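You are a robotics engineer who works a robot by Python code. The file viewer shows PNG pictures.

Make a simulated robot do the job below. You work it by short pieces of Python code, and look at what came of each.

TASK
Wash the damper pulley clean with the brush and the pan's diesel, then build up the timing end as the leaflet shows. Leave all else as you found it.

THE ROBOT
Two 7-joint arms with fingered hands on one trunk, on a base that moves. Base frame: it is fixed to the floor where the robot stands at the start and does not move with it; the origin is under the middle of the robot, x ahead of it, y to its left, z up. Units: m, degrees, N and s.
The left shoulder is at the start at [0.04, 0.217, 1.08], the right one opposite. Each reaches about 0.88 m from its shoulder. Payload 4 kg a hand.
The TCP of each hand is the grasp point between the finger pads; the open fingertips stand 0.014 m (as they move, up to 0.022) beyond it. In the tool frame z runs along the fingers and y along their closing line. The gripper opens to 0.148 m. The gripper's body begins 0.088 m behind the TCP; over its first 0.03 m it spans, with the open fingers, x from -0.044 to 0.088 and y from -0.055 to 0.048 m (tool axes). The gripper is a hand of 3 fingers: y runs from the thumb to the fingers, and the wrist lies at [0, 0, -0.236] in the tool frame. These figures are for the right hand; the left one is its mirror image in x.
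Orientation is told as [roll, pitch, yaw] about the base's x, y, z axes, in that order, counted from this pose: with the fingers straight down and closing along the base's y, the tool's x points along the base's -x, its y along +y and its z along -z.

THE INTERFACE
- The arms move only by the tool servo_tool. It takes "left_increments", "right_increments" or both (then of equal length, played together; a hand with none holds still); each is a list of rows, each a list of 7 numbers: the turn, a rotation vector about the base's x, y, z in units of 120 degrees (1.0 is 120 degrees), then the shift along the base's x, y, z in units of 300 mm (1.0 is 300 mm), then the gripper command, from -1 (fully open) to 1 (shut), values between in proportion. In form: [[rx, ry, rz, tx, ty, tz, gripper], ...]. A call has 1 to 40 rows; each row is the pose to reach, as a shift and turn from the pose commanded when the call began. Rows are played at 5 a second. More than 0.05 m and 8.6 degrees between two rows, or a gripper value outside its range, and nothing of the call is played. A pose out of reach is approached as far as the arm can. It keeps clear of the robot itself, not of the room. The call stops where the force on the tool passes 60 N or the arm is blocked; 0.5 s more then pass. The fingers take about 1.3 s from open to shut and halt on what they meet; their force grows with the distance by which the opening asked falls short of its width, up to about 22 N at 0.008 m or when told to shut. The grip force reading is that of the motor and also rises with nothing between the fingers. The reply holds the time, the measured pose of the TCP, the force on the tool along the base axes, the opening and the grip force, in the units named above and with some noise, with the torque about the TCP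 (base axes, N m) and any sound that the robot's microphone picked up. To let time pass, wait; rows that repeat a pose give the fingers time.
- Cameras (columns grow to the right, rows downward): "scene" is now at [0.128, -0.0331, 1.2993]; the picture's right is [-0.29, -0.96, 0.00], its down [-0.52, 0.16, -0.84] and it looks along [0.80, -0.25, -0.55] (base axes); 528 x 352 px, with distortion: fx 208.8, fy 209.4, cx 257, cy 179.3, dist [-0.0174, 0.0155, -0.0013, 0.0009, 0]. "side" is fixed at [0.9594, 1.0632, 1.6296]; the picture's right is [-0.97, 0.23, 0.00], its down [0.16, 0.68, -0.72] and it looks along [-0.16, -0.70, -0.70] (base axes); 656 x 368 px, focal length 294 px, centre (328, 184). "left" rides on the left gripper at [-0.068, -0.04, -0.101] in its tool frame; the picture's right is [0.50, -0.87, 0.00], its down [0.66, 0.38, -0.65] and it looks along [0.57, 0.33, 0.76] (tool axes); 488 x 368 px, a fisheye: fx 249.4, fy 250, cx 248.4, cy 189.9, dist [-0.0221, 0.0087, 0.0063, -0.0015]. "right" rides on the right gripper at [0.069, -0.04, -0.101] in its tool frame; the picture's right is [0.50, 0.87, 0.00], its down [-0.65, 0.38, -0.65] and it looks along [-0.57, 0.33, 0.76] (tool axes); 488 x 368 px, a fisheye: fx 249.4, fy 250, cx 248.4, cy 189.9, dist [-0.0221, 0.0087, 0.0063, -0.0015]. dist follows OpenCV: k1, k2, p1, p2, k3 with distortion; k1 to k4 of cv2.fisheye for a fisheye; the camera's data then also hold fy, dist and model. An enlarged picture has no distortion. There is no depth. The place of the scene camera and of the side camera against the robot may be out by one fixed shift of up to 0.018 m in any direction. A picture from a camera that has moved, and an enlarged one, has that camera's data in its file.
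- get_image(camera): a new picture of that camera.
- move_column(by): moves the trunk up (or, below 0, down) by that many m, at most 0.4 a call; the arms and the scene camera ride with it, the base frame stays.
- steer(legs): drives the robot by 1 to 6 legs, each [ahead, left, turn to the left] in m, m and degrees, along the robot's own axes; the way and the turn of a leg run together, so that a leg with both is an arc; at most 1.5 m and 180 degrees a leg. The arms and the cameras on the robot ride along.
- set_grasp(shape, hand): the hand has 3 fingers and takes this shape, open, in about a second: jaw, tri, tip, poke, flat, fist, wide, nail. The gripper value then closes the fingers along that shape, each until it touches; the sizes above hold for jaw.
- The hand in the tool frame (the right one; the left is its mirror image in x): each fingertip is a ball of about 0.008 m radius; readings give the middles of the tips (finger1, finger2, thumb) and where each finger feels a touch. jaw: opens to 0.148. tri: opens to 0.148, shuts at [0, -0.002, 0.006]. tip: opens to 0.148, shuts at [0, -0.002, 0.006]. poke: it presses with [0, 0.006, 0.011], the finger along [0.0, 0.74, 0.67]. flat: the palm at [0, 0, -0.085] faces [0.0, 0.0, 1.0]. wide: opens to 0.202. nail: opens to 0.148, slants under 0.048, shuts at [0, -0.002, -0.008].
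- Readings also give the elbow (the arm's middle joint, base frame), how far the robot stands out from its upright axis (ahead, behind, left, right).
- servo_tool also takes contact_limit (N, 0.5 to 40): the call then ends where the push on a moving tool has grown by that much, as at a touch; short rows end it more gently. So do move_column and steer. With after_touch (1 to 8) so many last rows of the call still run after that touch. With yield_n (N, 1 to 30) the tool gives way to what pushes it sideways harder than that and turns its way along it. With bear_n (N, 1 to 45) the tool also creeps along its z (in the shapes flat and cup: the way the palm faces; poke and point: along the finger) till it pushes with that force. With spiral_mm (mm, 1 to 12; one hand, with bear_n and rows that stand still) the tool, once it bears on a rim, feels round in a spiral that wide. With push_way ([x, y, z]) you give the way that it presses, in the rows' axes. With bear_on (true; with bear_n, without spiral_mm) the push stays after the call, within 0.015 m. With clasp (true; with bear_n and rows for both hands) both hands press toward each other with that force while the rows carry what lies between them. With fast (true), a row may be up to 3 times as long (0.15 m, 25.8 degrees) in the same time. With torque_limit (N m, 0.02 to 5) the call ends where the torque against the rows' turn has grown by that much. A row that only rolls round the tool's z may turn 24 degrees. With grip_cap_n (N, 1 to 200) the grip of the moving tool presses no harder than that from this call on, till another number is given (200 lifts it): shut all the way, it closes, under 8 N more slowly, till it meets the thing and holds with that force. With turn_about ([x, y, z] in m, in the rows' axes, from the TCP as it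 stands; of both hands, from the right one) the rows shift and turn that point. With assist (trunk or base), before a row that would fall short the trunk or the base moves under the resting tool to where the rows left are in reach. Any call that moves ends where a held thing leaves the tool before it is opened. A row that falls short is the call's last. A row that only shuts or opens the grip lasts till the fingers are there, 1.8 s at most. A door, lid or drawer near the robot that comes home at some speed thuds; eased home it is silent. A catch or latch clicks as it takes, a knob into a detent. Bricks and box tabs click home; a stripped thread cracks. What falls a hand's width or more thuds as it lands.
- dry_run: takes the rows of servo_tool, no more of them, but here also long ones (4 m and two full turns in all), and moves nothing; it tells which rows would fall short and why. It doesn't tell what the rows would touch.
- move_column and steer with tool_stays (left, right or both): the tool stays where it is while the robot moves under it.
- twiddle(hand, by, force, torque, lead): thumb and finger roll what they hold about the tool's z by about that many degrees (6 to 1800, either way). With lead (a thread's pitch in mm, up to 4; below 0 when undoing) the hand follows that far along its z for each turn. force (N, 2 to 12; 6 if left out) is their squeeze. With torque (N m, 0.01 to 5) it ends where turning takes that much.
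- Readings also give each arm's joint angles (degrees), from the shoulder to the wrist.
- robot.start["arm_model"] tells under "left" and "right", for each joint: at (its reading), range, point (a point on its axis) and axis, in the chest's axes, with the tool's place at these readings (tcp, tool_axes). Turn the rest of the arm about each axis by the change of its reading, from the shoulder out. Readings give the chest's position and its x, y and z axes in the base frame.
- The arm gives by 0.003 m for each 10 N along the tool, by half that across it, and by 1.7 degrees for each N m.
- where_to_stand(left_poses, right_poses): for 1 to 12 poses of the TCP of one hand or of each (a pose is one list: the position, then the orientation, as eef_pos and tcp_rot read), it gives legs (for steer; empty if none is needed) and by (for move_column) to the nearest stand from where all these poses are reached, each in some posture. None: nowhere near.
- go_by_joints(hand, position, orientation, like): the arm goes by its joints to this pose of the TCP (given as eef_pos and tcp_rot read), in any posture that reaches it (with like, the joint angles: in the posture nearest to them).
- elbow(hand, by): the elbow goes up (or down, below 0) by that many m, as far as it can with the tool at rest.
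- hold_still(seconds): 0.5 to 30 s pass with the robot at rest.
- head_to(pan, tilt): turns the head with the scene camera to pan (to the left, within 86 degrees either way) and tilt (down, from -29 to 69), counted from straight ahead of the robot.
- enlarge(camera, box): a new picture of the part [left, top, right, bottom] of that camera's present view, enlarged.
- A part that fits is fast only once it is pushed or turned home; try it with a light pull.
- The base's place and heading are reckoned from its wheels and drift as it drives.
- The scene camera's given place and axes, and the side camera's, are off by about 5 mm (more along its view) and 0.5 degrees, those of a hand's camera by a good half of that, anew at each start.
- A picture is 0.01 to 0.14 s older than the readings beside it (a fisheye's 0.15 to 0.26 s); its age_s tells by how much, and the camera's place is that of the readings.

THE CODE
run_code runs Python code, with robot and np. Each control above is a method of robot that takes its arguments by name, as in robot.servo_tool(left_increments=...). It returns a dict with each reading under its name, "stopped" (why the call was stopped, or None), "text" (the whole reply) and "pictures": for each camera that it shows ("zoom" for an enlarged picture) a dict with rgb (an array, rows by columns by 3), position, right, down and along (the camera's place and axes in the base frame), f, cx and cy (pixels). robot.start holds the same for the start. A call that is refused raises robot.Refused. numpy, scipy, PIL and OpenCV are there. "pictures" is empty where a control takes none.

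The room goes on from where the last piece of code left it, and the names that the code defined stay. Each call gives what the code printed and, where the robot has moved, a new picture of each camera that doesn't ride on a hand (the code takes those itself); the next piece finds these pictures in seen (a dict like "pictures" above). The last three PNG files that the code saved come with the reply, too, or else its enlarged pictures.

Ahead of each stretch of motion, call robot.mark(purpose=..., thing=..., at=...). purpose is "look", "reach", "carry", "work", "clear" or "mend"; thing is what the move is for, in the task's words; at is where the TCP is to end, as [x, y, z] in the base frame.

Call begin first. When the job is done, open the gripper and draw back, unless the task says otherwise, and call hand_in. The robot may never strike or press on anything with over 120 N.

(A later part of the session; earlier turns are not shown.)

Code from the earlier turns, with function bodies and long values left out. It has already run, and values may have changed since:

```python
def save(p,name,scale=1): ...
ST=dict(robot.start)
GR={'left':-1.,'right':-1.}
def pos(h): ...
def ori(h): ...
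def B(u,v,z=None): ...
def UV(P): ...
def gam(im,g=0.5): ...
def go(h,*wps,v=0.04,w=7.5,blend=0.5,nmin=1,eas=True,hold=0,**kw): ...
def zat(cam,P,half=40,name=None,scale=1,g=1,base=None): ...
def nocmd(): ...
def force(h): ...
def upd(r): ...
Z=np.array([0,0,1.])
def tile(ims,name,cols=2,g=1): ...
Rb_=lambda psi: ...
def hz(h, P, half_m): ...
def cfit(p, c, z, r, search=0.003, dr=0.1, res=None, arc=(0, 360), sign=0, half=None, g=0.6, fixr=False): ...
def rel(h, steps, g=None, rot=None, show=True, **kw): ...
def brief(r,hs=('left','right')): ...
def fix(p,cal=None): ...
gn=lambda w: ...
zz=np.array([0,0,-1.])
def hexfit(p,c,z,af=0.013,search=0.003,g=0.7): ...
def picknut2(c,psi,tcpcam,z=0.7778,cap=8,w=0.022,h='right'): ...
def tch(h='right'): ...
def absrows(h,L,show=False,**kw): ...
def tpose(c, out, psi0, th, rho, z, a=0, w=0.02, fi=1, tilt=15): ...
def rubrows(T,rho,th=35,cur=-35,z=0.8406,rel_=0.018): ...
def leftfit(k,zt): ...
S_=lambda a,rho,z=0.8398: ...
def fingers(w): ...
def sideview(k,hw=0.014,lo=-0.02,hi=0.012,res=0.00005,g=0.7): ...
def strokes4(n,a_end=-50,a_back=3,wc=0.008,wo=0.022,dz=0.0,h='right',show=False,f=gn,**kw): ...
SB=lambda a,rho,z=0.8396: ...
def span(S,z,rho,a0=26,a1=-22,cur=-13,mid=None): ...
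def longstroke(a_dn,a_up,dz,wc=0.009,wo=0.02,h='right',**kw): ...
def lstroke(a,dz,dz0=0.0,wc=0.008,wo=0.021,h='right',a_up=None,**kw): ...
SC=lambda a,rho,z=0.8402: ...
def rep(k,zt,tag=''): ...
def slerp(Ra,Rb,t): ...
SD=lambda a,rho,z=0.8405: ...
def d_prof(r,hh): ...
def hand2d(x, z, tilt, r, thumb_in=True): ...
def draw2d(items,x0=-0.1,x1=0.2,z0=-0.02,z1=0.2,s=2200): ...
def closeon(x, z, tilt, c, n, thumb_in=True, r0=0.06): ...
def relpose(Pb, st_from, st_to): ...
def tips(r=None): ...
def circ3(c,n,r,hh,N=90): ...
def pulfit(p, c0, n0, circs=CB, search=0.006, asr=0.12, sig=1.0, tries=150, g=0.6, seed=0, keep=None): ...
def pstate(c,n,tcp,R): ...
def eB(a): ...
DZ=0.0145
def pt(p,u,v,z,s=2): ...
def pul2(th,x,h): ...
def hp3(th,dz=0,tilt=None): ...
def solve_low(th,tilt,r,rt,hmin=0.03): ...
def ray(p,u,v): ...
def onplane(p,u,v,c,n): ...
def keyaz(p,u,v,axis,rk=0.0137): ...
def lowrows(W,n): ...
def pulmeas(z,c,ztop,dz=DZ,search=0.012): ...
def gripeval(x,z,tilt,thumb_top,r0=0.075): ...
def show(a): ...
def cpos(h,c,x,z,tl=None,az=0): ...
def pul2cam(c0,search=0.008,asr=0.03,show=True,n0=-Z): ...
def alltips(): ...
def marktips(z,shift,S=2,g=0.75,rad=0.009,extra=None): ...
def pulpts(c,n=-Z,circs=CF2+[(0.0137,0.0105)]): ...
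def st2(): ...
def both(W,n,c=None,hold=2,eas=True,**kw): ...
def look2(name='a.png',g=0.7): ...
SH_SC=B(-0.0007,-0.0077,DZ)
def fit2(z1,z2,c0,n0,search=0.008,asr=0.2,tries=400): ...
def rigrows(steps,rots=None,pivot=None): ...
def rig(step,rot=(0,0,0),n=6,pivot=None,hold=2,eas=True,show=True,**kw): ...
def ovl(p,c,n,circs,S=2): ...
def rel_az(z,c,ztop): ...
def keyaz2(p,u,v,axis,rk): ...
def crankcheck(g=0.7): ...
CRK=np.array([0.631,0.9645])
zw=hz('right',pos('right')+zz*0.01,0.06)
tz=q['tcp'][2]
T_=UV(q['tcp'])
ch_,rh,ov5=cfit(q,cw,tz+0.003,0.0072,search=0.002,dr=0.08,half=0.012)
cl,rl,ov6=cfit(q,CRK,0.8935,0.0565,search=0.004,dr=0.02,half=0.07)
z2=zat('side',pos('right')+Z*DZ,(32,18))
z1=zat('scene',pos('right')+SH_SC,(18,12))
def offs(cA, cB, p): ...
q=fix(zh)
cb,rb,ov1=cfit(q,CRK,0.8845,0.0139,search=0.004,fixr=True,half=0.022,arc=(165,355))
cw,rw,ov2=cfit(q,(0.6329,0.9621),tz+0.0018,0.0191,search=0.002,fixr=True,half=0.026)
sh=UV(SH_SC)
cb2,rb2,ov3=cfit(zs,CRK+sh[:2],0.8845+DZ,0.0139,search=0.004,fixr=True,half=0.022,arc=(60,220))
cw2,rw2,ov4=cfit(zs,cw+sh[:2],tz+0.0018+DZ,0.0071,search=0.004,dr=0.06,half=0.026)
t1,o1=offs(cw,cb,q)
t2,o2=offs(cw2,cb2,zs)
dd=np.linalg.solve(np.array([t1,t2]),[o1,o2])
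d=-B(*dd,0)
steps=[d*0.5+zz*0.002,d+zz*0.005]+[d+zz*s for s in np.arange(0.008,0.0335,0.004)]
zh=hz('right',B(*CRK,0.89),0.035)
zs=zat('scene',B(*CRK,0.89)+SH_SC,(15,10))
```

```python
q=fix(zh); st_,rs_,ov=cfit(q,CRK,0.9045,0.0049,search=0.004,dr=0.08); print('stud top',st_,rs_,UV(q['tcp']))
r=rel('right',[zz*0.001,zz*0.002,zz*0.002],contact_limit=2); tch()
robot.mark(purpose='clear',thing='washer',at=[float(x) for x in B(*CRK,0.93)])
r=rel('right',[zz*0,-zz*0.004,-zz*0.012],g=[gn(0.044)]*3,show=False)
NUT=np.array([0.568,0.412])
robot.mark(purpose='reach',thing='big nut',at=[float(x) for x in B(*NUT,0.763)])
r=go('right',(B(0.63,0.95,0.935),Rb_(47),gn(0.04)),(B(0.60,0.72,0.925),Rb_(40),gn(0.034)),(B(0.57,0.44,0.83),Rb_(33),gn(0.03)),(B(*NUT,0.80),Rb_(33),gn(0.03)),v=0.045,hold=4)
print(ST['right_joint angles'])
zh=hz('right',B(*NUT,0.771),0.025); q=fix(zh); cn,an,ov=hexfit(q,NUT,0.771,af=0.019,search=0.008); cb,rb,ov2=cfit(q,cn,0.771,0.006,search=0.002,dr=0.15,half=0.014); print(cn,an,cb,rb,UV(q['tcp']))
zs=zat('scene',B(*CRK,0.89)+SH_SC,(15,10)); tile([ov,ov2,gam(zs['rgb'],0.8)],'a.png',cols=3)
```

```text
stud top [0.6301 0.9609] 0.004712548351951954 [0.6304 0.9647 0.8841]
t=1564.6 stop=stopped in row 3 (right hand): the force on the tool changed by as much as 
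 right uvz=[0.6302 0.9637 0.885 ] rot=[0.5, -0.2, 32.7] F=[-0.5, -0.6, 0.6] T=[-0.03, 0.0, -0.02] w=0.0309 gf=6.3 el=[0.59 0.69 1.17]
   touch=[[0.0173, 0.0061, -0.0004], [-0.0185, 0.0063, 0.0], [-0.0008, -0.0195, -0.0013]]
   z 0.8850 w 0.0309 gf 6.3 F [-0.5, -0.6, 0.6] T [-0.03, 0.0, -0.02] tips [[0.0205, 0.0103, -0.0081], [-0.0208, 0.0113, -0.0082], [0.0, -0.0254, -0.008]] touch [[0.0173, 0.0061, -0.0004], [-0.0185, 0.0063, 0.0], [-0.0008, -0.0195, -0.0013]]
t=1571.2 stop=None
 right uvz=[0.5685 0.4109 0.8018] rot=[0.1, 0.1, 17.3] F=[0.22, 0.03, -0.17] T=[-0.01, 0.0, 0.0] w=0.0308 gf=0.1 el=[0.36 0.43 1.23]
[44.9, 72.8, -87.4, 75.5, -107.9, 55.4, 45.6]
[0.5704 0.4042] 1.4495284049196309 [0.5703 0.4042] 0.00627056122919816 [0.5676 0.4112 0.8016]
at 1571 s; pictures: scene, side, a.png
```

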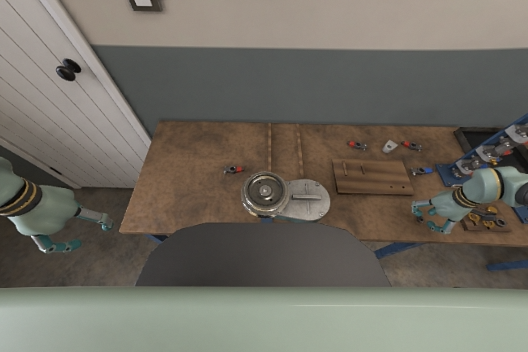

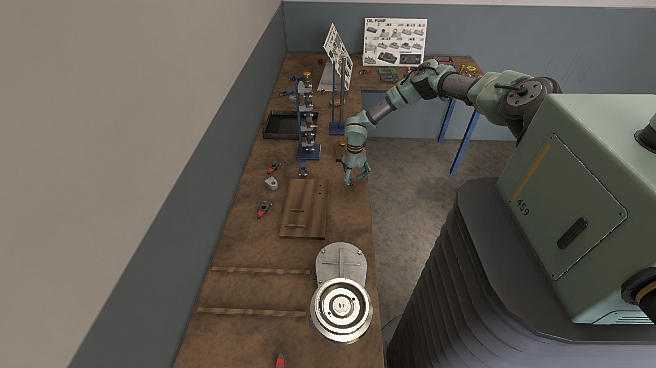

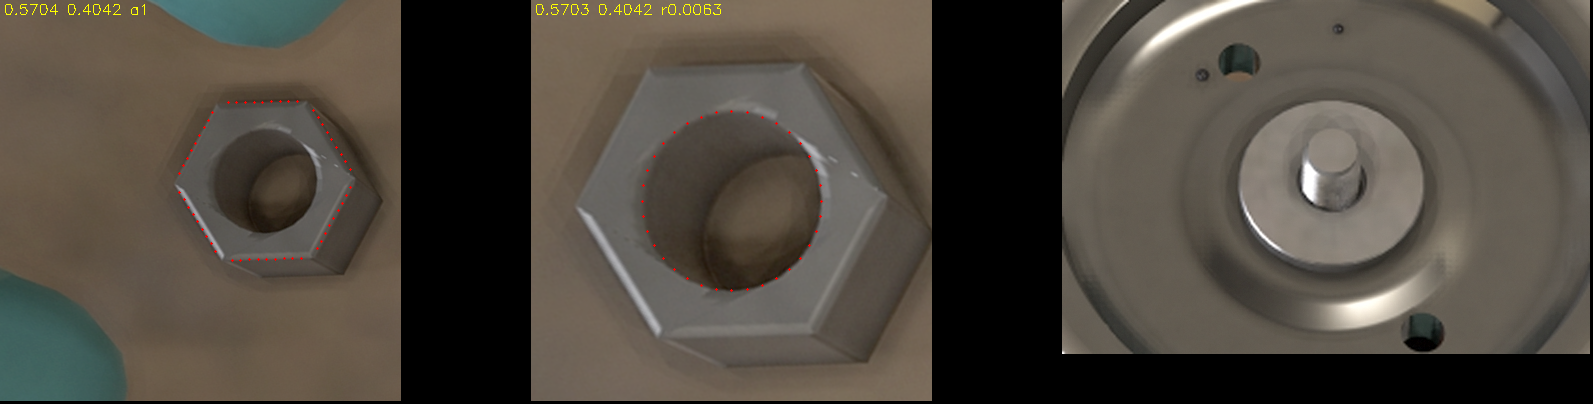

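```python
picknut2(cn,31.5,q['tcp'],z=0.763,cap=8,w=0.029); tch()
zh=hz('right',pos('right')+Z*0.006,0.022); q=fix(zh); T_=UV(q['tcp']); print(T_)
for dz in (0.006,0.008):
    cN,aN,ov=hexfit(q,T_[:2],T_[2]+dz,af=0.019,search=0.004); cb,rb,ov2=cfit(q,cN,T_[2]+dz,0.0063,search=0.002,dr=0.08,half=0.014); print(dz,cN-T_[:2],aN,cb-T_[:2],rb)
tile([ov,ov2,gam(zh['rgb'],0.8)],'a.png',cols=3)
```

```text
t=1573.9 stop=None
 right uvz=[0.5719 0.4049 0.7618] rot=[0.2, -0.2, 16.1] F=[-0.23, 0.09, 0.3] T=[0.02, -0.01, 0.0] w=0.0162 gf=7.7 el=[0.38 0.45 1.2 ]
   touch=[[0.0084, 0.0038, -0.0087], [-0.0084, 0.0045, -0.0082], [-0.0002, -0.0103, -0.0091]]
[[0.0127, 0.0068, -0.0088], [-0.013, 0.0069, -0.0093], [0.0002, -0.0164, -0.0095]]
t=1575.2 stop=None
 right uvz=[0.572  0.4051 0.7726] rot=[0.3, -0.1, 16.1] F=[-0.03, 0.21, -0.01] T=[0.01, 0.01, -0.01] w=0.0166 gf=8.2 el=[0.37 0.44 1.2 ]
   touch=[[0.0079, 0.0044, -0.0093], [-0.0082, 0.0044, -0.0083], [-0.0004, -0.0096, -0.009]]
[[0.0127, 0.0068, -0.0088], [-0.013, 0.0069, -0.0093], [0.0002, -0.0164, -0.0095]]
   z 0.7726 w 0.0166 gf 8.2 F [-0.3, -0.3, -0.1] T [0.01, 0.01, -0.01] tips [[0.0127, 0.0068, -0.0088], [-0.013, 0.0069, -0.0093], [0.0002, -0.0164, -0.0095]] touch [[0.0079, 0.0044, -0.0093], [-0.0082, 0.0044, -0.0083], [-0.0004, -0.0096, -0.009]]
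[0.5711 0.4048 0.7726]
0.006 [0.0019 0.0026] 1.7020120041240743 [0.0014 0.0024] 0.006595919933225793
0.008 [0.0009 0.0007] 1.0008492066412795 [0.0005 0.0009] 0.006443993406733104
at 1575 s; pictures: scene, side, a.png
```

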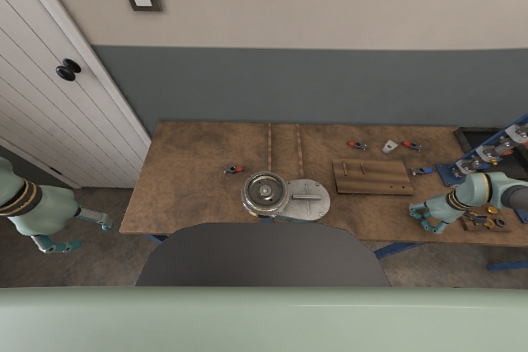

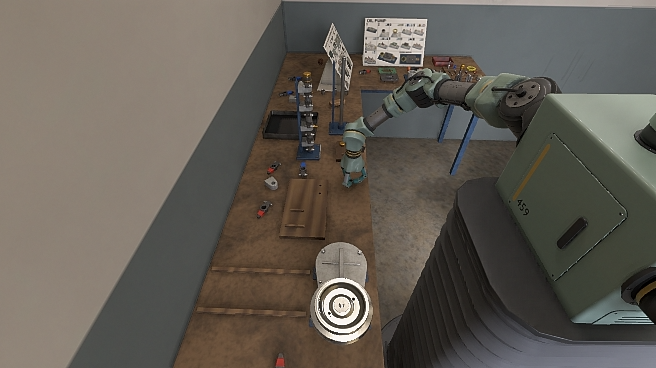

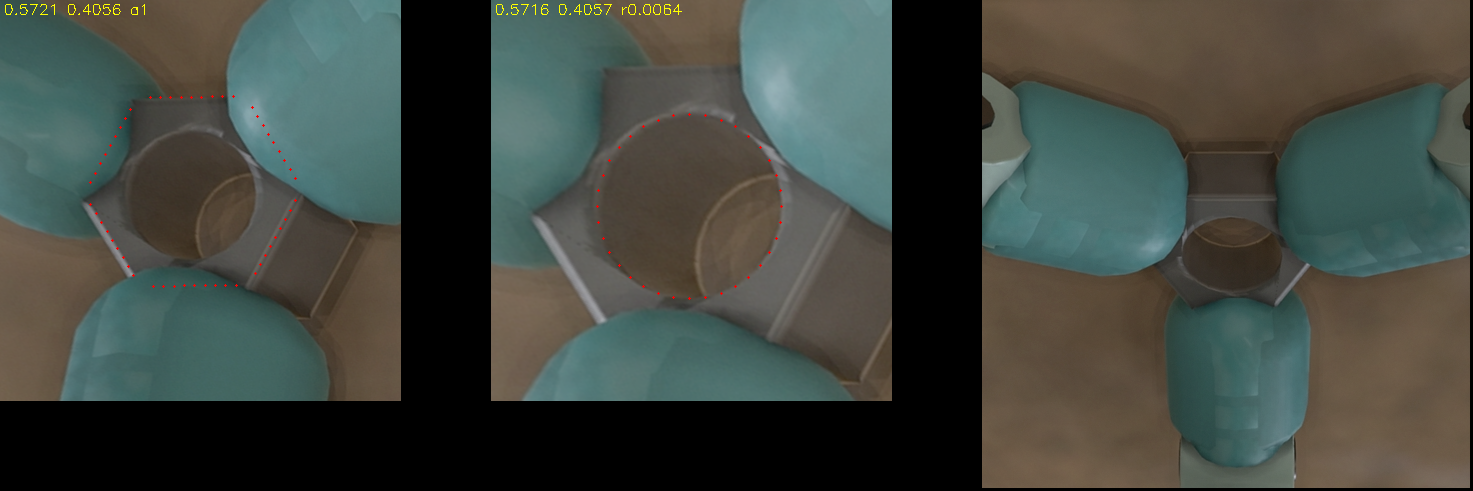

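```python
robot.mark(purpose='carry',thing='big nut',at=[float(x) for x in B(*CRK,0.90)])
CRK=np.array([0.6303,0.9637])
r=go('right',(B(0.585,0.52,0.87),Rb_(38),1.0),(B(0.62,0.86,0.93),Rb_(55),1.0),(B(*CRK,0.922),Rb_(60),1.0),(B(*CRK,0.912),Rb_(60),1.0),v=0.046,hold=3); tch()
zh=hz('right',pos('right')-Z*0.005,0.028); q=fix(zh); T_=UV(q['tcp']); print(T_)
cN,rN,ov1=cfit(q,T_[:2],T_[2]+0.0085,0.00635,search=0.002,dr=0.05,half=0.02); cw,rw,ov2=cfit(q,CRK,0.887,0.0191,search=0.004,fixr=True,half=0.03,arc=(200,340)); print(cN,rN,cw)
zs=zat('scene',B(*CRK,0.90)+SH_SC,(12,8))
tile([ov1,ov2,gam(zh['rgb'],0.7),gam(zs['rgb'],0.7)],'a.png',cols=2)
```

```text
t=1579.6 stop=None
 right uvz=[0.6288 0.9639 0.911 ] rot=[0.2, -0.1, 44.3] F=[0.09, 0.09, 0.17] T=[0.03, 0.0, 0.01] w=0.0154 gf=5.7 el=[0.59 0.68 1.19]
   touch=[[0.009, 0.0036, -0.0075], [-0.0086, 0.0048, -0.0078], [0.0003, -0.0102, -0.0079]]
   z 0.9110 w 0.0154 gf 5.7 F [0.1, 1.1, -0.7] T [0.03, 0.0, 0.01] tips [[0.0131, 0.0068, -0.0078], [-0.0131, 0.0071, -0.0075], [0.0003, -0.0177, -0.0079]] touch [[0.009, 0.0036, -0.0075], [-0.0086, 0.0048, -0.0078], [0.0003, -0.0102, -0.0079]]
[0.6287 0.9647 0.9119]
[0.6292 0.9647] 0.006428834431224225 [0.6318 0.9626]
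at 1580 s; pictures: scene, side, a.png
```

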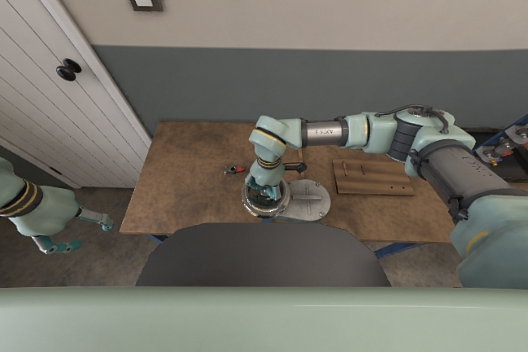

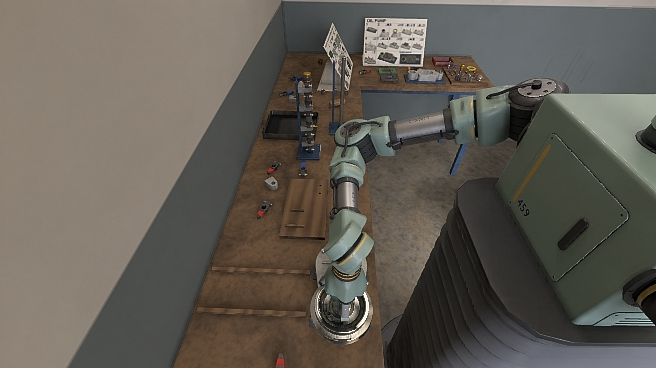

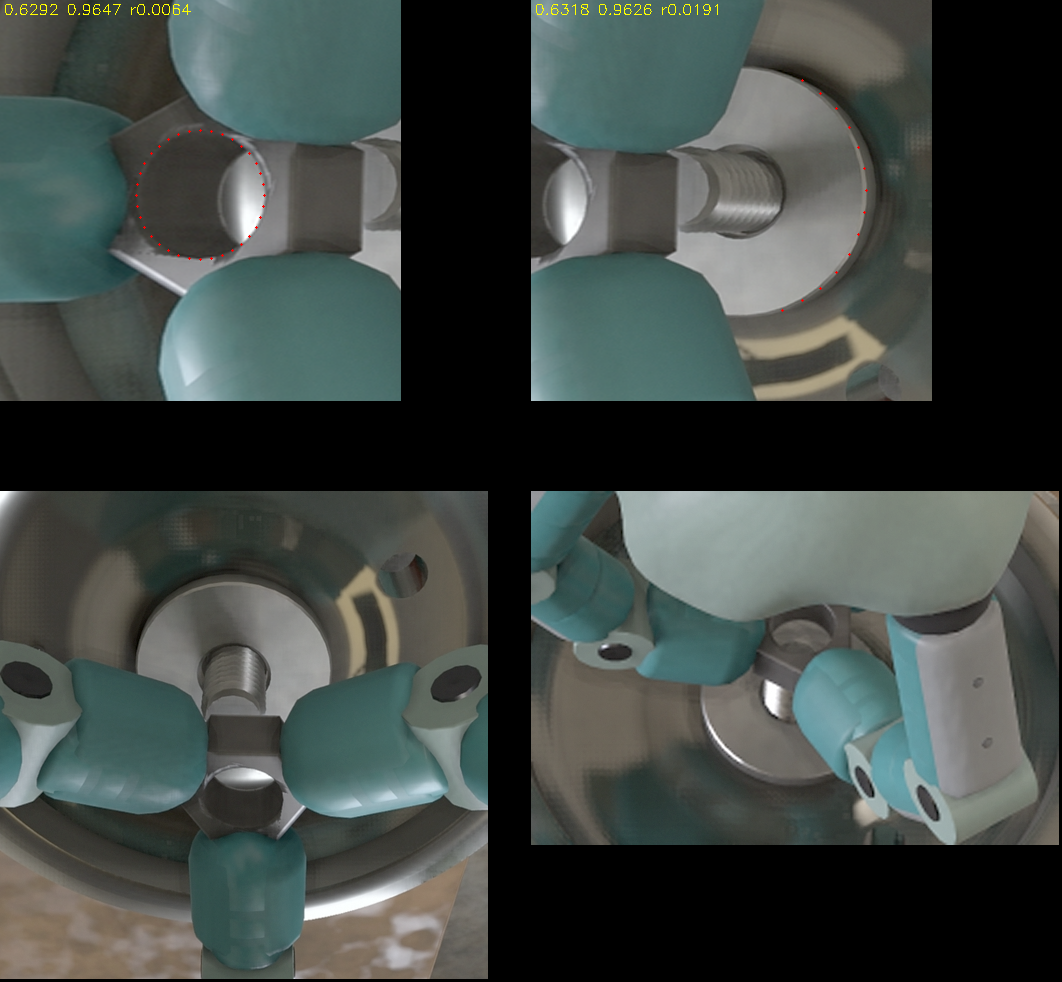

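```python
sh=UV(SH_SC); zs=zat('scene',B(*CRK,0.90)+SH_SC,(9,6))
cN2,rN2,ov1=cfit(zs,cN+sh[:2],T_[2]+0.008+DZ,0.00635,search=0.003,dr=0.05,half=0.02); cw2,rw2,ov2=cfit(zs,CRK+sh[:2],0.887+DZ,0.0191,search=0.003,fixr=True,half=0.028,arc=(80,200)); print(cN2,rN2,cw2)
cs3,rs3,ov3=cfit(q,(0.6316,0.963),0.902,0.0049,search=0.003,fixr=True,half=0.015,arc=(200,340)); print('stud top',cs3)
tile([ov1,ov2,ov3],'a.png',cols=3)
t1,o1=offs(cN,np.array([0.6316,0.963]),q); t2,o2=offs(cN2,cw2,zs); t2b,o2b=offs(cN2,np.array([0.6305,0.957]),zs); print(o1,o2,o2b)
dd=np.linalg.solve(np.array([t1,t2]),[o1,(o2+o2b)/2]); print('nut minus stud',dd)
```

```text
[0.6255 0.9582] 0.006067058173308099 [0.6302 0.9565]
stud top [0.6314 0.9621]
0.0025061090786880785 0.0012434318088262867 0.0007244502529455059
nut minus stud [-0.0024  0.0012]
at 1580 s; pictures: a.png
```

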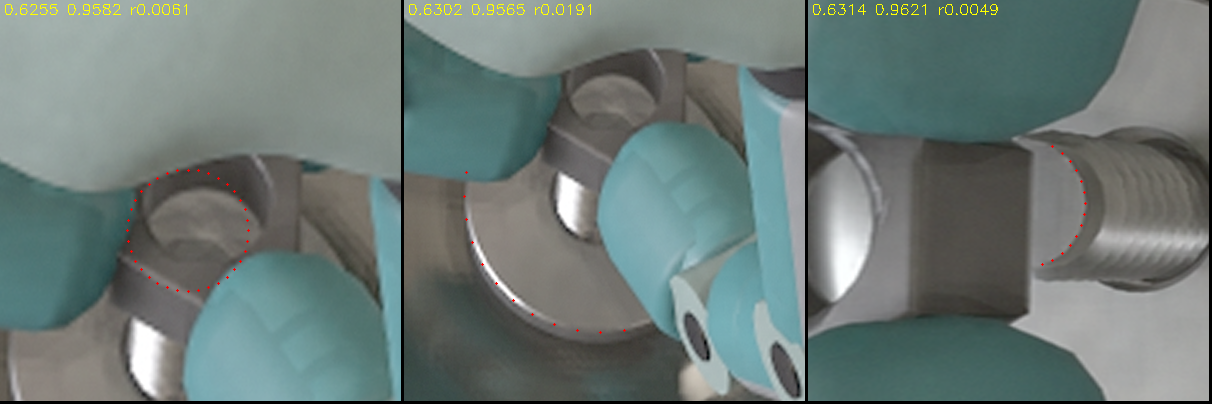

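```python
d=B(0.0024,0.0004,0)
steps=[d*0.6+zz*0.001,d+zz*0.003]+[d+zz*s for s in np.arange(0.005,0.0175,0.002)]
r=rel('right',steps+[steps[-1]],contact_limit=3.5); tch()
zh=hz('right',B(*CRK,0.90),0.026); zs=zat('scene',B(*CRK,0.90)+SH_SC,(9,6)); tile([zh['rgb'],zs['rgb']],'a.png',g=0.7)
print([l for l in r['text'].split('\n') if ':' not in l or 'sound' in l or 'allow' in l])
```

```text
t=1581.9 stop=None
 right uvz=[0.6303 0.9629 0.895 ] rot=[0.2, -0.1, 44.3] F=[0.5, 0.5, 0.3] T=[0.0, 0.0, -0.04] w=0.0159 gf=5.3 el=[0.59 0.69 1.18]
   touch=[[0.0083, 0.0037, -0.0097], [-0.0075, 0.0047, -0.0085], [-0.0003, -0.0106, -0.0097]]
   z 0.8950 w 0.0159 gf 5.3 F [0.5, 0.5, 0.3] T [0.0, 0.0, -0.04] tips [[0.0137, 0.0072, -0.0093], [-0.0133, 0.0068, -0.0094], [0.0003, -0.0177, -0.0079]] touch [[0.0083, 0.0037, -0.0097], [-0.0075, 0.0047, -0.0085], [-0.0003, -0.0106, -0.0097]]
["right joints allow a turn about the tool's z of: [100.0, -290.0]"]
at 1582 s; pictures: scene, side, a.png
```

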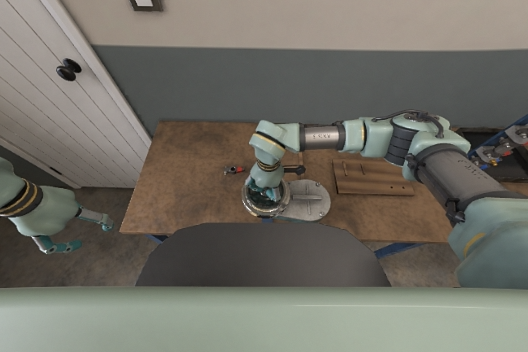

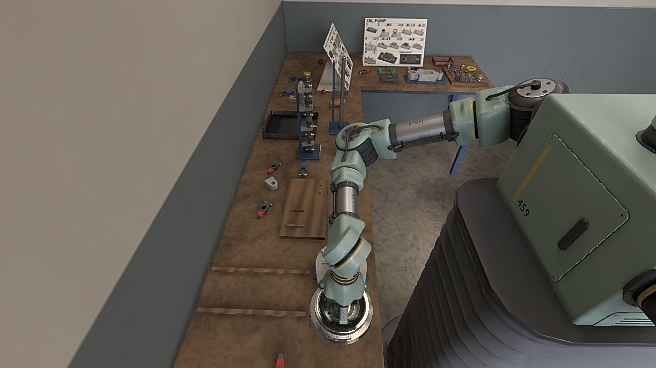

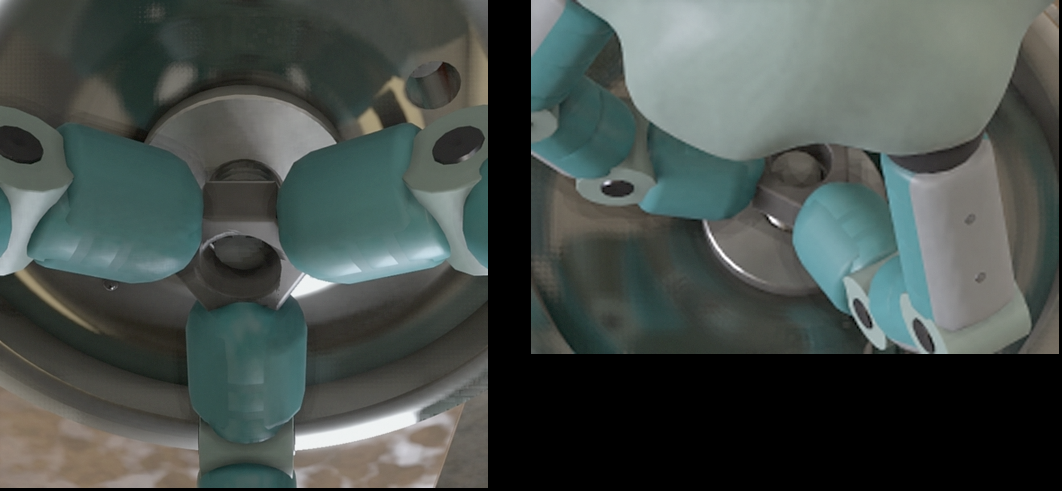

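```python
def nutz(show=True):
    # height of the nut's top over the stud's top, from the parallax in the hand camera
    zh=hz('right',B(*CRK,0.90),0.02); q=fix(zh); T_=UV(q['tcp']); o=UV(q['position'])
    cw,rw,ov0=cfit(q,T_[:2],0.887,0.0191,search=0.004,fixr=True,half=0.026,arc=tuple(np.degrees(np.arctan2(o[1]-T_[1],o[0]-T_[0]))+np.array([-45,45])))
    return q,cw,ov0
q,cw,ov0=nutz(); T_=UV(q['tcp']); print(T_,cw)
for z_ in(0.904,0.906,0.908):
    cN,rN,ov1=cfit(q,cw,z_,0.0063,search=0.003,fixr=True,half=0.014); print(z_,cN-cw)
robot.mark(purpose='work',thing='big nut',at=[float(x) for x in B(*CRK,0.888)])
r=rel('right',[zz*(0.0005*k) for k in(1,2,3,4,4)],rot=[[0,0,-a_] for a_ in(22,44,66,88,88)],torque_limit=0.25); tch()
zh=hz('right',B(*CRK,0.90),0.026); zs=zat('scene',B(*CRK,0.90)+SH_SC,(9,6)); tile([ov0,ov1,gam(zh['rgb'],0.7),gam(zs['rgb'],0.7)],'a.png')
```

```text
[0.6308 0.9643 0.8958] [0.6308 0.9631]
0.904 [0.0005 0.0014]
0.906 [ 0.0004 -0.0003]
0.908 [ 0.0004 -0.0019]
t=1583.3 stop=None
 right uvz=[0.6335 0.9653 0.8928] rot=[0.0, 0.1, -43.8] F=[1.7, 3.0, -0.5] T=[-0.02, 0.02, 0.03] w=0.0158 gf=7.6 el=[0.57 0.69 1.13]
   touch=[[0.0075, 0.0042, -0.01], [-0.0077, 0.0042, -0.0083], [0.0001, -0.0095, -0.0088]]
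   z 0.8928 w 0.0158 gf 7.6 F [1.7, 3.0, -0.5] T [-0.02, 0.02, 0.03] tips [[0.0129, 0.0074, -0.009], [-0.0133, 0.0068, -0.0094], [0.0001, -0.0151, -0.0092]] touch [[0.0075, 0.0042, -0.01], [-0.0077, 0.0042, -0.0083], [0.0001, -0.0095, -0.0088]]
at 1583 s; pictures: scene, side, a.png
```

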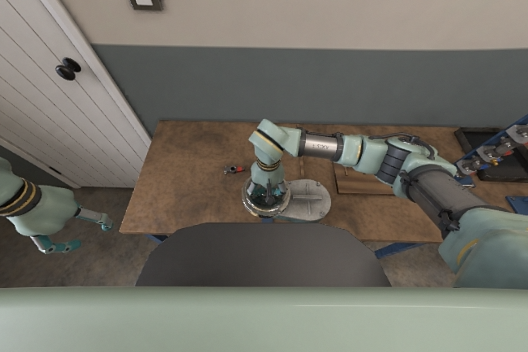

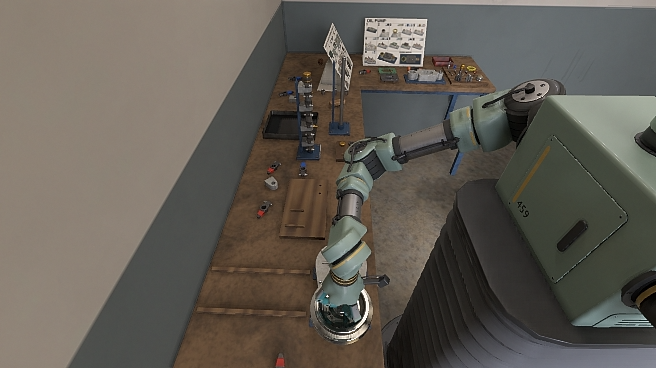

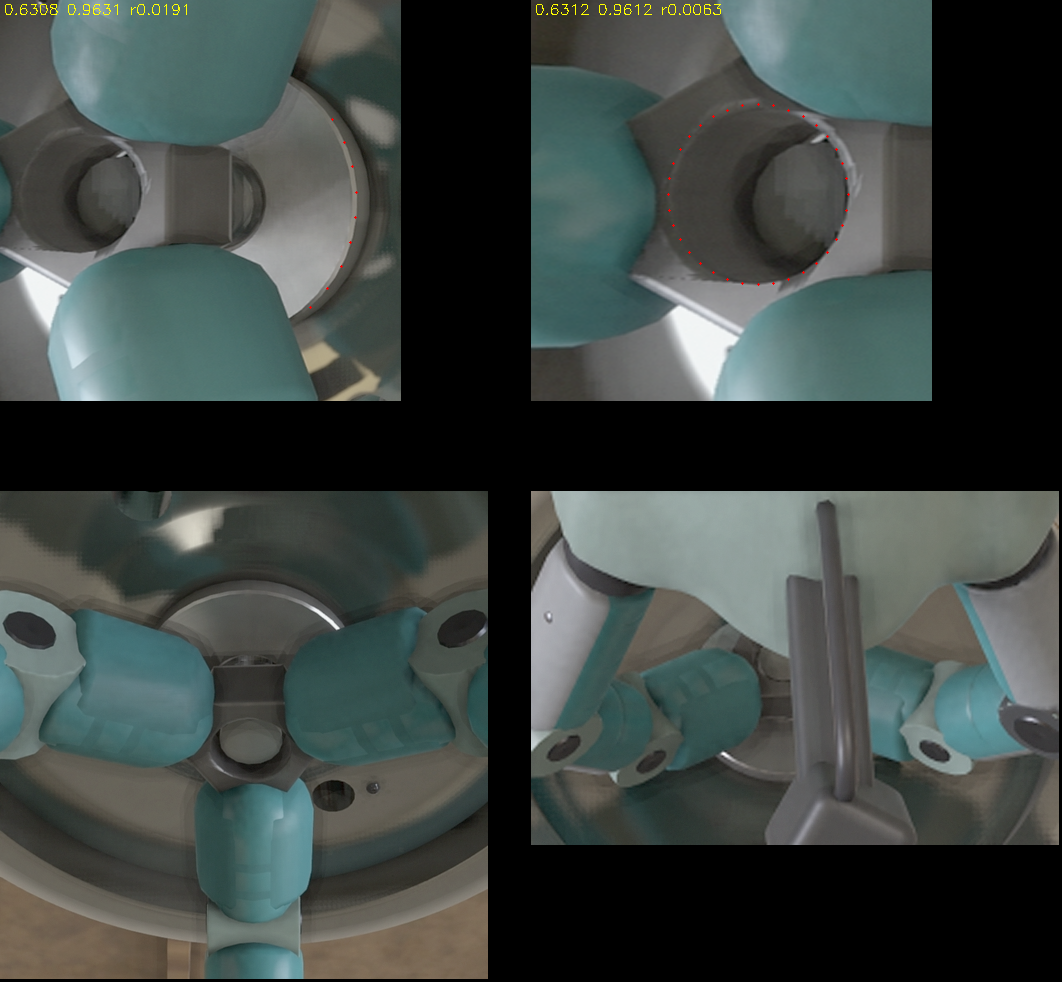

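```python
d=eB(72)*0.001
r=rel('right',[d+zz*s for s in np.arange(0.001,0.0065,0.001)]+[d+zz*0.006],contact_limit=3.5); tch()
zh=hz('right',B(*CRK,0.897),0.026); z2=zat('side',B(0.619,0.972,0.895+DZ),(16,9)); tile([gam(zh['rgb'],0.7),gam(z2['rgb'],0.7)],'a.png')
```

```text
t=1584.7 stop=stopped in row 5 (right hand): the force on the tool changed by as much as 
 right uvz=[0.6316 0.9649 0.8923] rot=[-0.1, 0.0, -43.4] F=[-0.2, 0.9, 1.5] T=[-0.03, 0.01, 0.0] w=0.0166 gf=8.3 el=[0.57 0.69 1.13]
   touch=[[0.0078, 0.0045, -0.0092], [-0.0078, 0.004, -0.0075], [-0.0002, -0.0107, -0.0092]]
   z 0.8923 w 0.0166 gf 8.3 F [-0.2, 0.9, 1.5] T [-0.03, 0.01, 0.0] tips [[0.0129, 0.0074, -0.009], [-0.0133, 0.0068, -0.0094], [0.0001, -0.0151, -0.0092]] touch [[0.0078, 0.0045, -0.0092], [-0.0078, 0.004, -0.0075], [-0.0002, -0.0107, -0.0092]]
at 1585 s; pictures: scene, side, a.png
```

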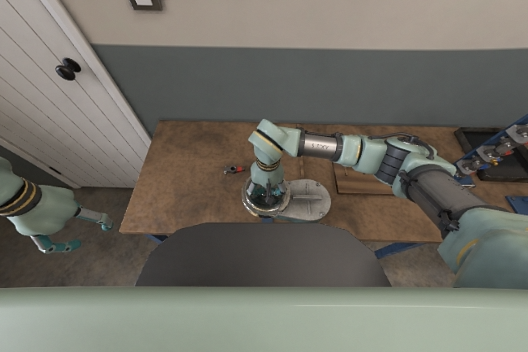

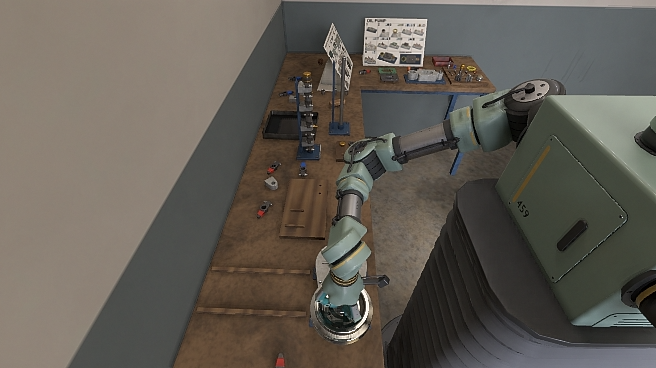

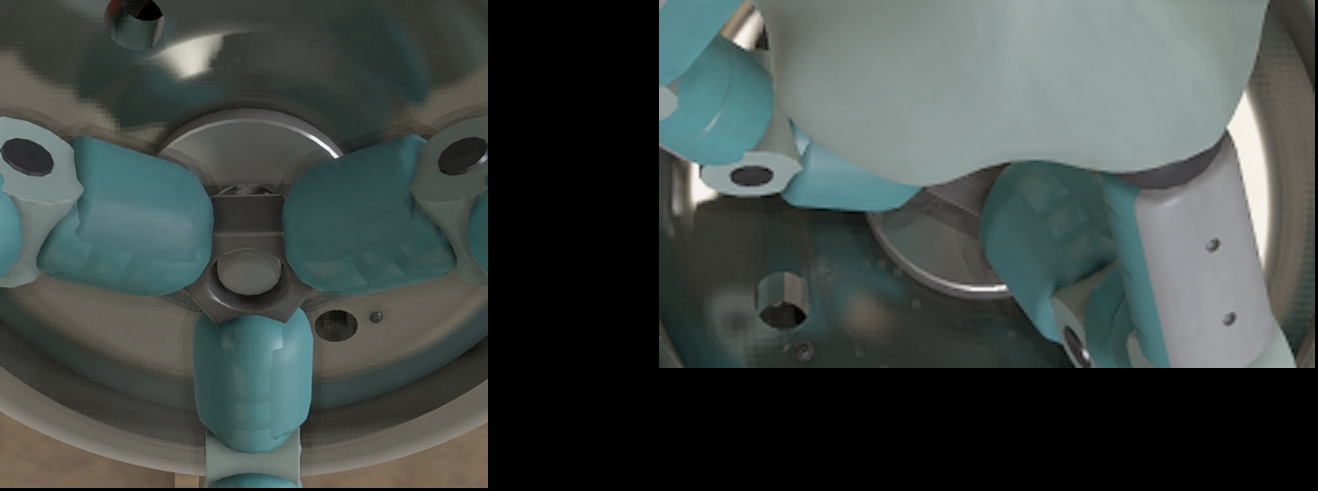

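```python
def nutdrop(name='a.png'):
    zh=hz('right',B(*CRK,0.899),0.017); q=fix(zh); T_=UV(q['tcp']); o=UV(q['position']); az=np.degrees(np.arctan2(o[1]-T_[1],o[0]-T_[0]))
    cs_,rs_,ov1=cfit(q,T_[:2],0.902,0.0049,search=0.004,dr=0.04,half=0.014)
    im=ov1.copy(); print('stud',cs_,rs_,'tcp',T_)
    tile([gam(zh['rgb'],0.6),ov1],name); return q,cs_
q0,cs0=nutdrop('b.png')
r=upd(robot.twiddle(hand='right',by=720,force=8,torque=0.15,lead=1.5)); nocmd(); brief(r,('right',)); print([l for l in r['text'].split('\n') if not l.startswith(('left','right_','chest','head','stands','robot','trunk'))])
q1,cs1=nutdrop('a.png')
```

```text
stud [0.6312 0.9641] 0.004969057315427846 tcp [0.632  0.9642 0.8939]
t=1641.9 stop=None
 right uvz=[0.6312 0.964  0.8887] rot=[0.4, 0.7, 136.9] F=[0.16, 0.24, -0.31] T=[0.01, -0.01, -0.03] w=0.0246 gf=0.1 el=[0.62 0.71 1.25]
  fingers rolled: 720.0 | strokes: 6
['t: 1641.9', 'stops so far: 3, the hardest at 73 N', 'fingers rolled: 720.0', 'strokes: 6']
stud [0.6338 0.9635] 0.004837797776336236 tcp [0.6321 0.9638 0.8882]
at 1642 s; pictures: scene, side, b.png, a.png
```

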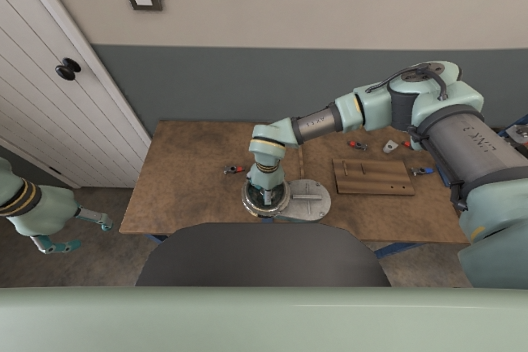

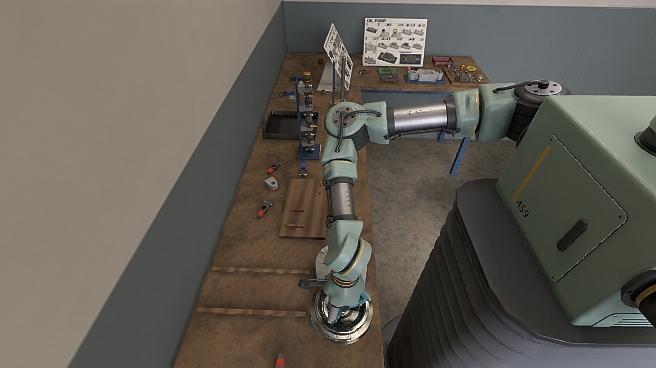

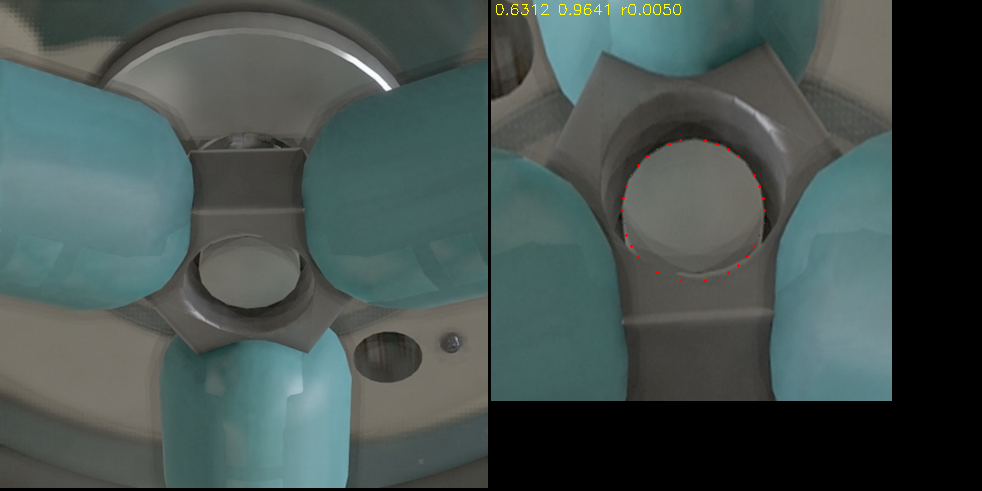

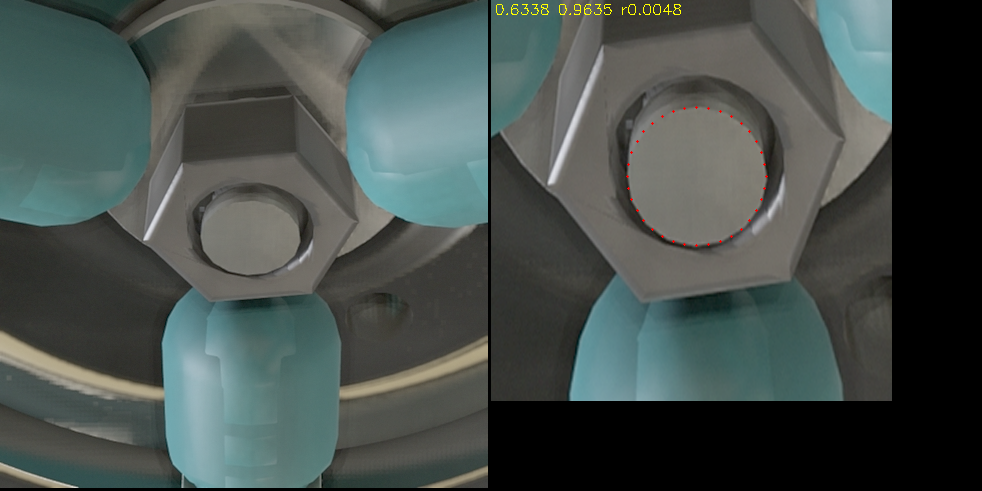

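```python
def psi_now(h='right'):
    y=UV(ori(h)[:,1]); return (np.degrees(np.arctan2(y[1],y[0]))-90)%360
def nutstate(name='a.png'):
    zh=hz('right',B(*CRK,0.899),0.017); q=fix(zh); T_=UV(q['tcp']); o=UV(q['position'])
    cs_,rs_,ov1=cfit(q,T_[:2],0.902,0.0049,search=0.004,dr=0.04,half=0.014)
    best=None
    cN,aN,ov2=hexfit(q,cs_+(o[:2]-cs_)/(o[2]-0.902)*0.003,0.902,af=0.0185,search=0.003)
    d=(o[:2]-cs_); sl=np.linalg.norm(d)/(o[2]-0.902); drop=(cN-cs_)@d/np.linalg.norm(d)/sl
    print('psi %.1f stud'%psi_now(),cs_,'nut top %.4f under the stud top, flats %.1f'%(drop,aN),'tcp',T_); tile([gam(zh['rgb'],0.6),ov1,ov2],name,cols=3); return aN,drop,cs_
aN,drop,_=nutstate()
def bigstroke(aN,wc=0.010,cap=9,tl=0.15,dz=0.0,a=240,wo=0.028):
    ps=psi_now(); ps=ps-360 if ps>300 else ps
    tgt=min(((aN+30)%60+60*k for k in range(6)),key=lambda x:abs(x-215)); up=tgt-ps
    m=max(1,int(np.ceil(abs(up)/23.5))); k=int(np.ceil(a/23.5))
    seq=[(0,wo)]+[(up*(j+1)/m,wo) for j in range(m)]+[(up,wo),(up,wc)]
    r=rel('right',[zz*dz]*len(seq),g=[gn(s[1]) for s in seq],rot=[[0,0,s[0]] for s in seq],show=False,grip_cap_n=cap)
    gf=ST['right_gripper_force']; F0=force('right')
    r=rel('right',[zz*0]*(k+1),rot=[[0,0,-a*min(1,(j+1)/k)] for j in range(k+1)],show=False,torque_limit=tl)
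    print('t %.1f from %.0f to %.0f'%(ST['t'],tgt,psi_now()),'gf',gf,ST['right_gripper_force'],'w',ST['right_gripper_width'],'F',F0,force('right'),'T',ST['right_ft_torque'],'stop',r['stopped'],'z %.4f'%pos('right')[2]); return r
GR['right']=gn(0.0246)
r=bigstroke(aN); aN,drop,_=nutstate('b.png')
```

```text
psi 152.4 stud [0.6338 0.9635] nut top 0.0012 under the stud top, flats 8.4 tcp [0.6321 0.9638 0.8882]
t 1648.3 from 218 to 338 gf 6.0 6.6 w 0.0156 F [-0.12 -0.5   0.07] [-0.4  0.3  0.6] T [-0.02, -0.01, 0.04] stop None z 0.8892
psi 338.4 stud [0.6318 0.9642] nut top 0.0023 under the stud top, flats 10.8 tcp [0.6328 0.9643 0.889 ]
at 1648 s; pictures: scene, side, a.png, b.png
```

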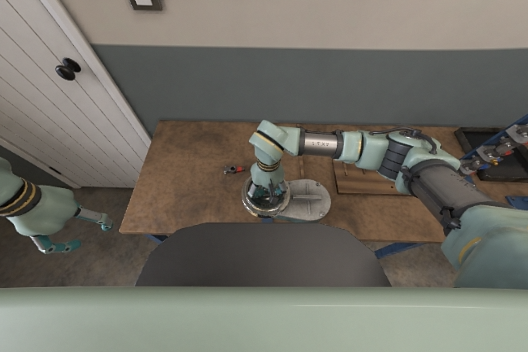

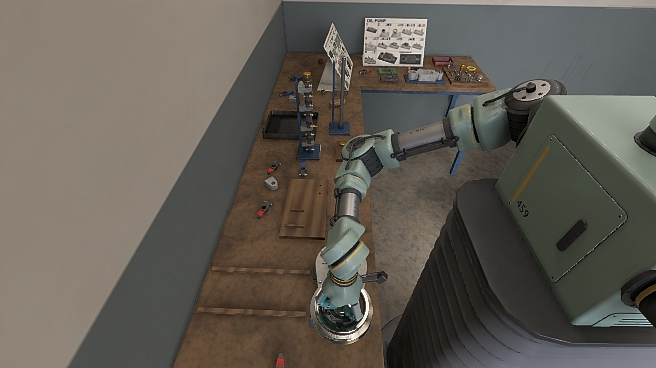

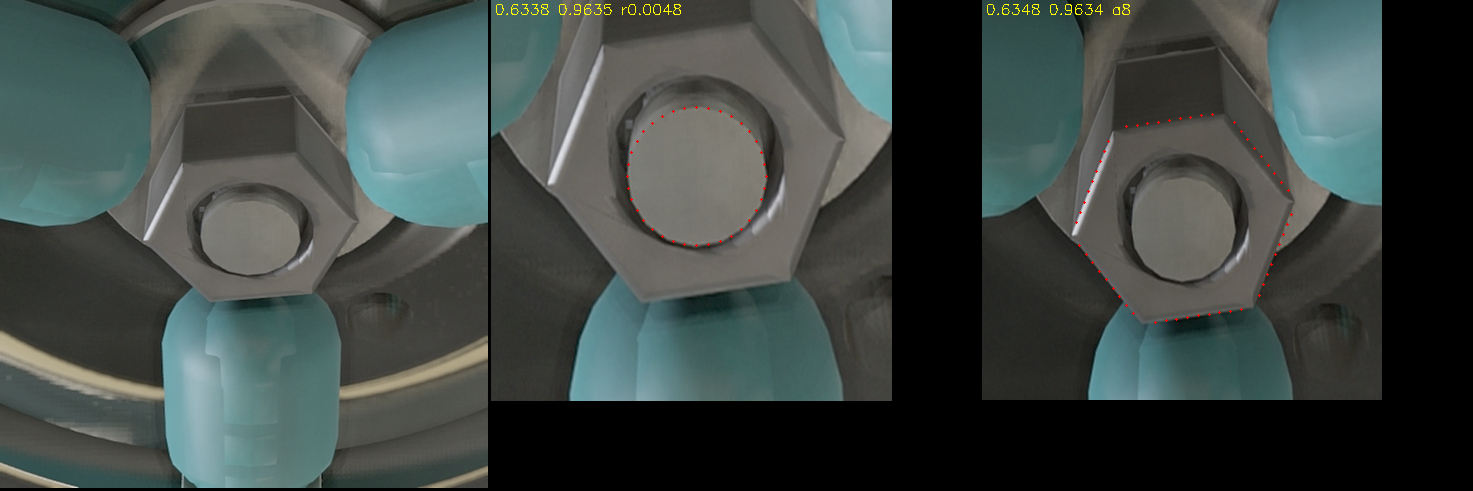

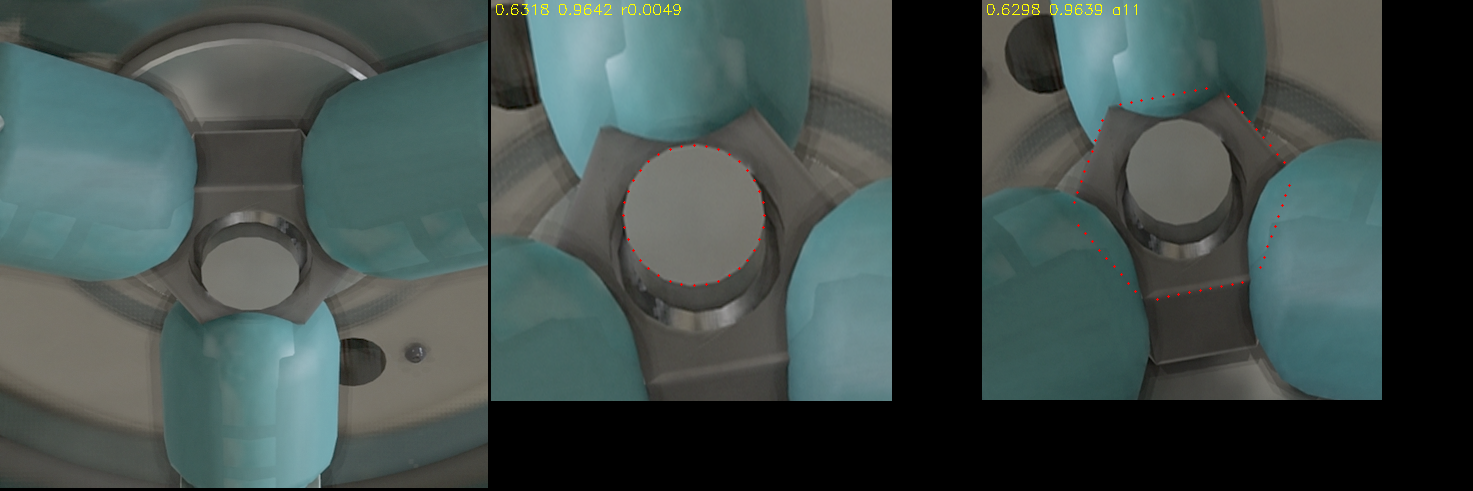

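```python
r=bigstroke(9.0,dz=0.001); aN,drop,_=nutstate('a.png')
if not r['stopped']:
    r=bigstroke(9.0); aN,drop,_=nutstate('b.png')
```

```text
t 1655.7 from 219 to 339 gf 6.0 6.6 w 0.016 F [-0.21 -0.45 -0.13] [0.1 0.3 0.3] T [0.01, 0.03, 0.04] stop None z 0.8863
psi 339.1 stud [0.6303 0.9653] nut top 0.0033 under the stud top, flats 11.8 tcp [0.6315 0.9652 0.887 ]
t 1663.7 from 219 to 339 gf 6.0 9.4 w 0.016 F [-0.19 -0.56 -0.03] [ 0.2 -0.3 -0.4] T [-0.03, -0.03, 0.02] stop None z 0.8872
psi 339.0 stud [0.6301 0.9651] nut top 0.0044 under the stud top, flats 14.8 tcp [0.631  0.9653 0.8872]
at 1664 s; pictures: scene, side, a.png, b.png
```

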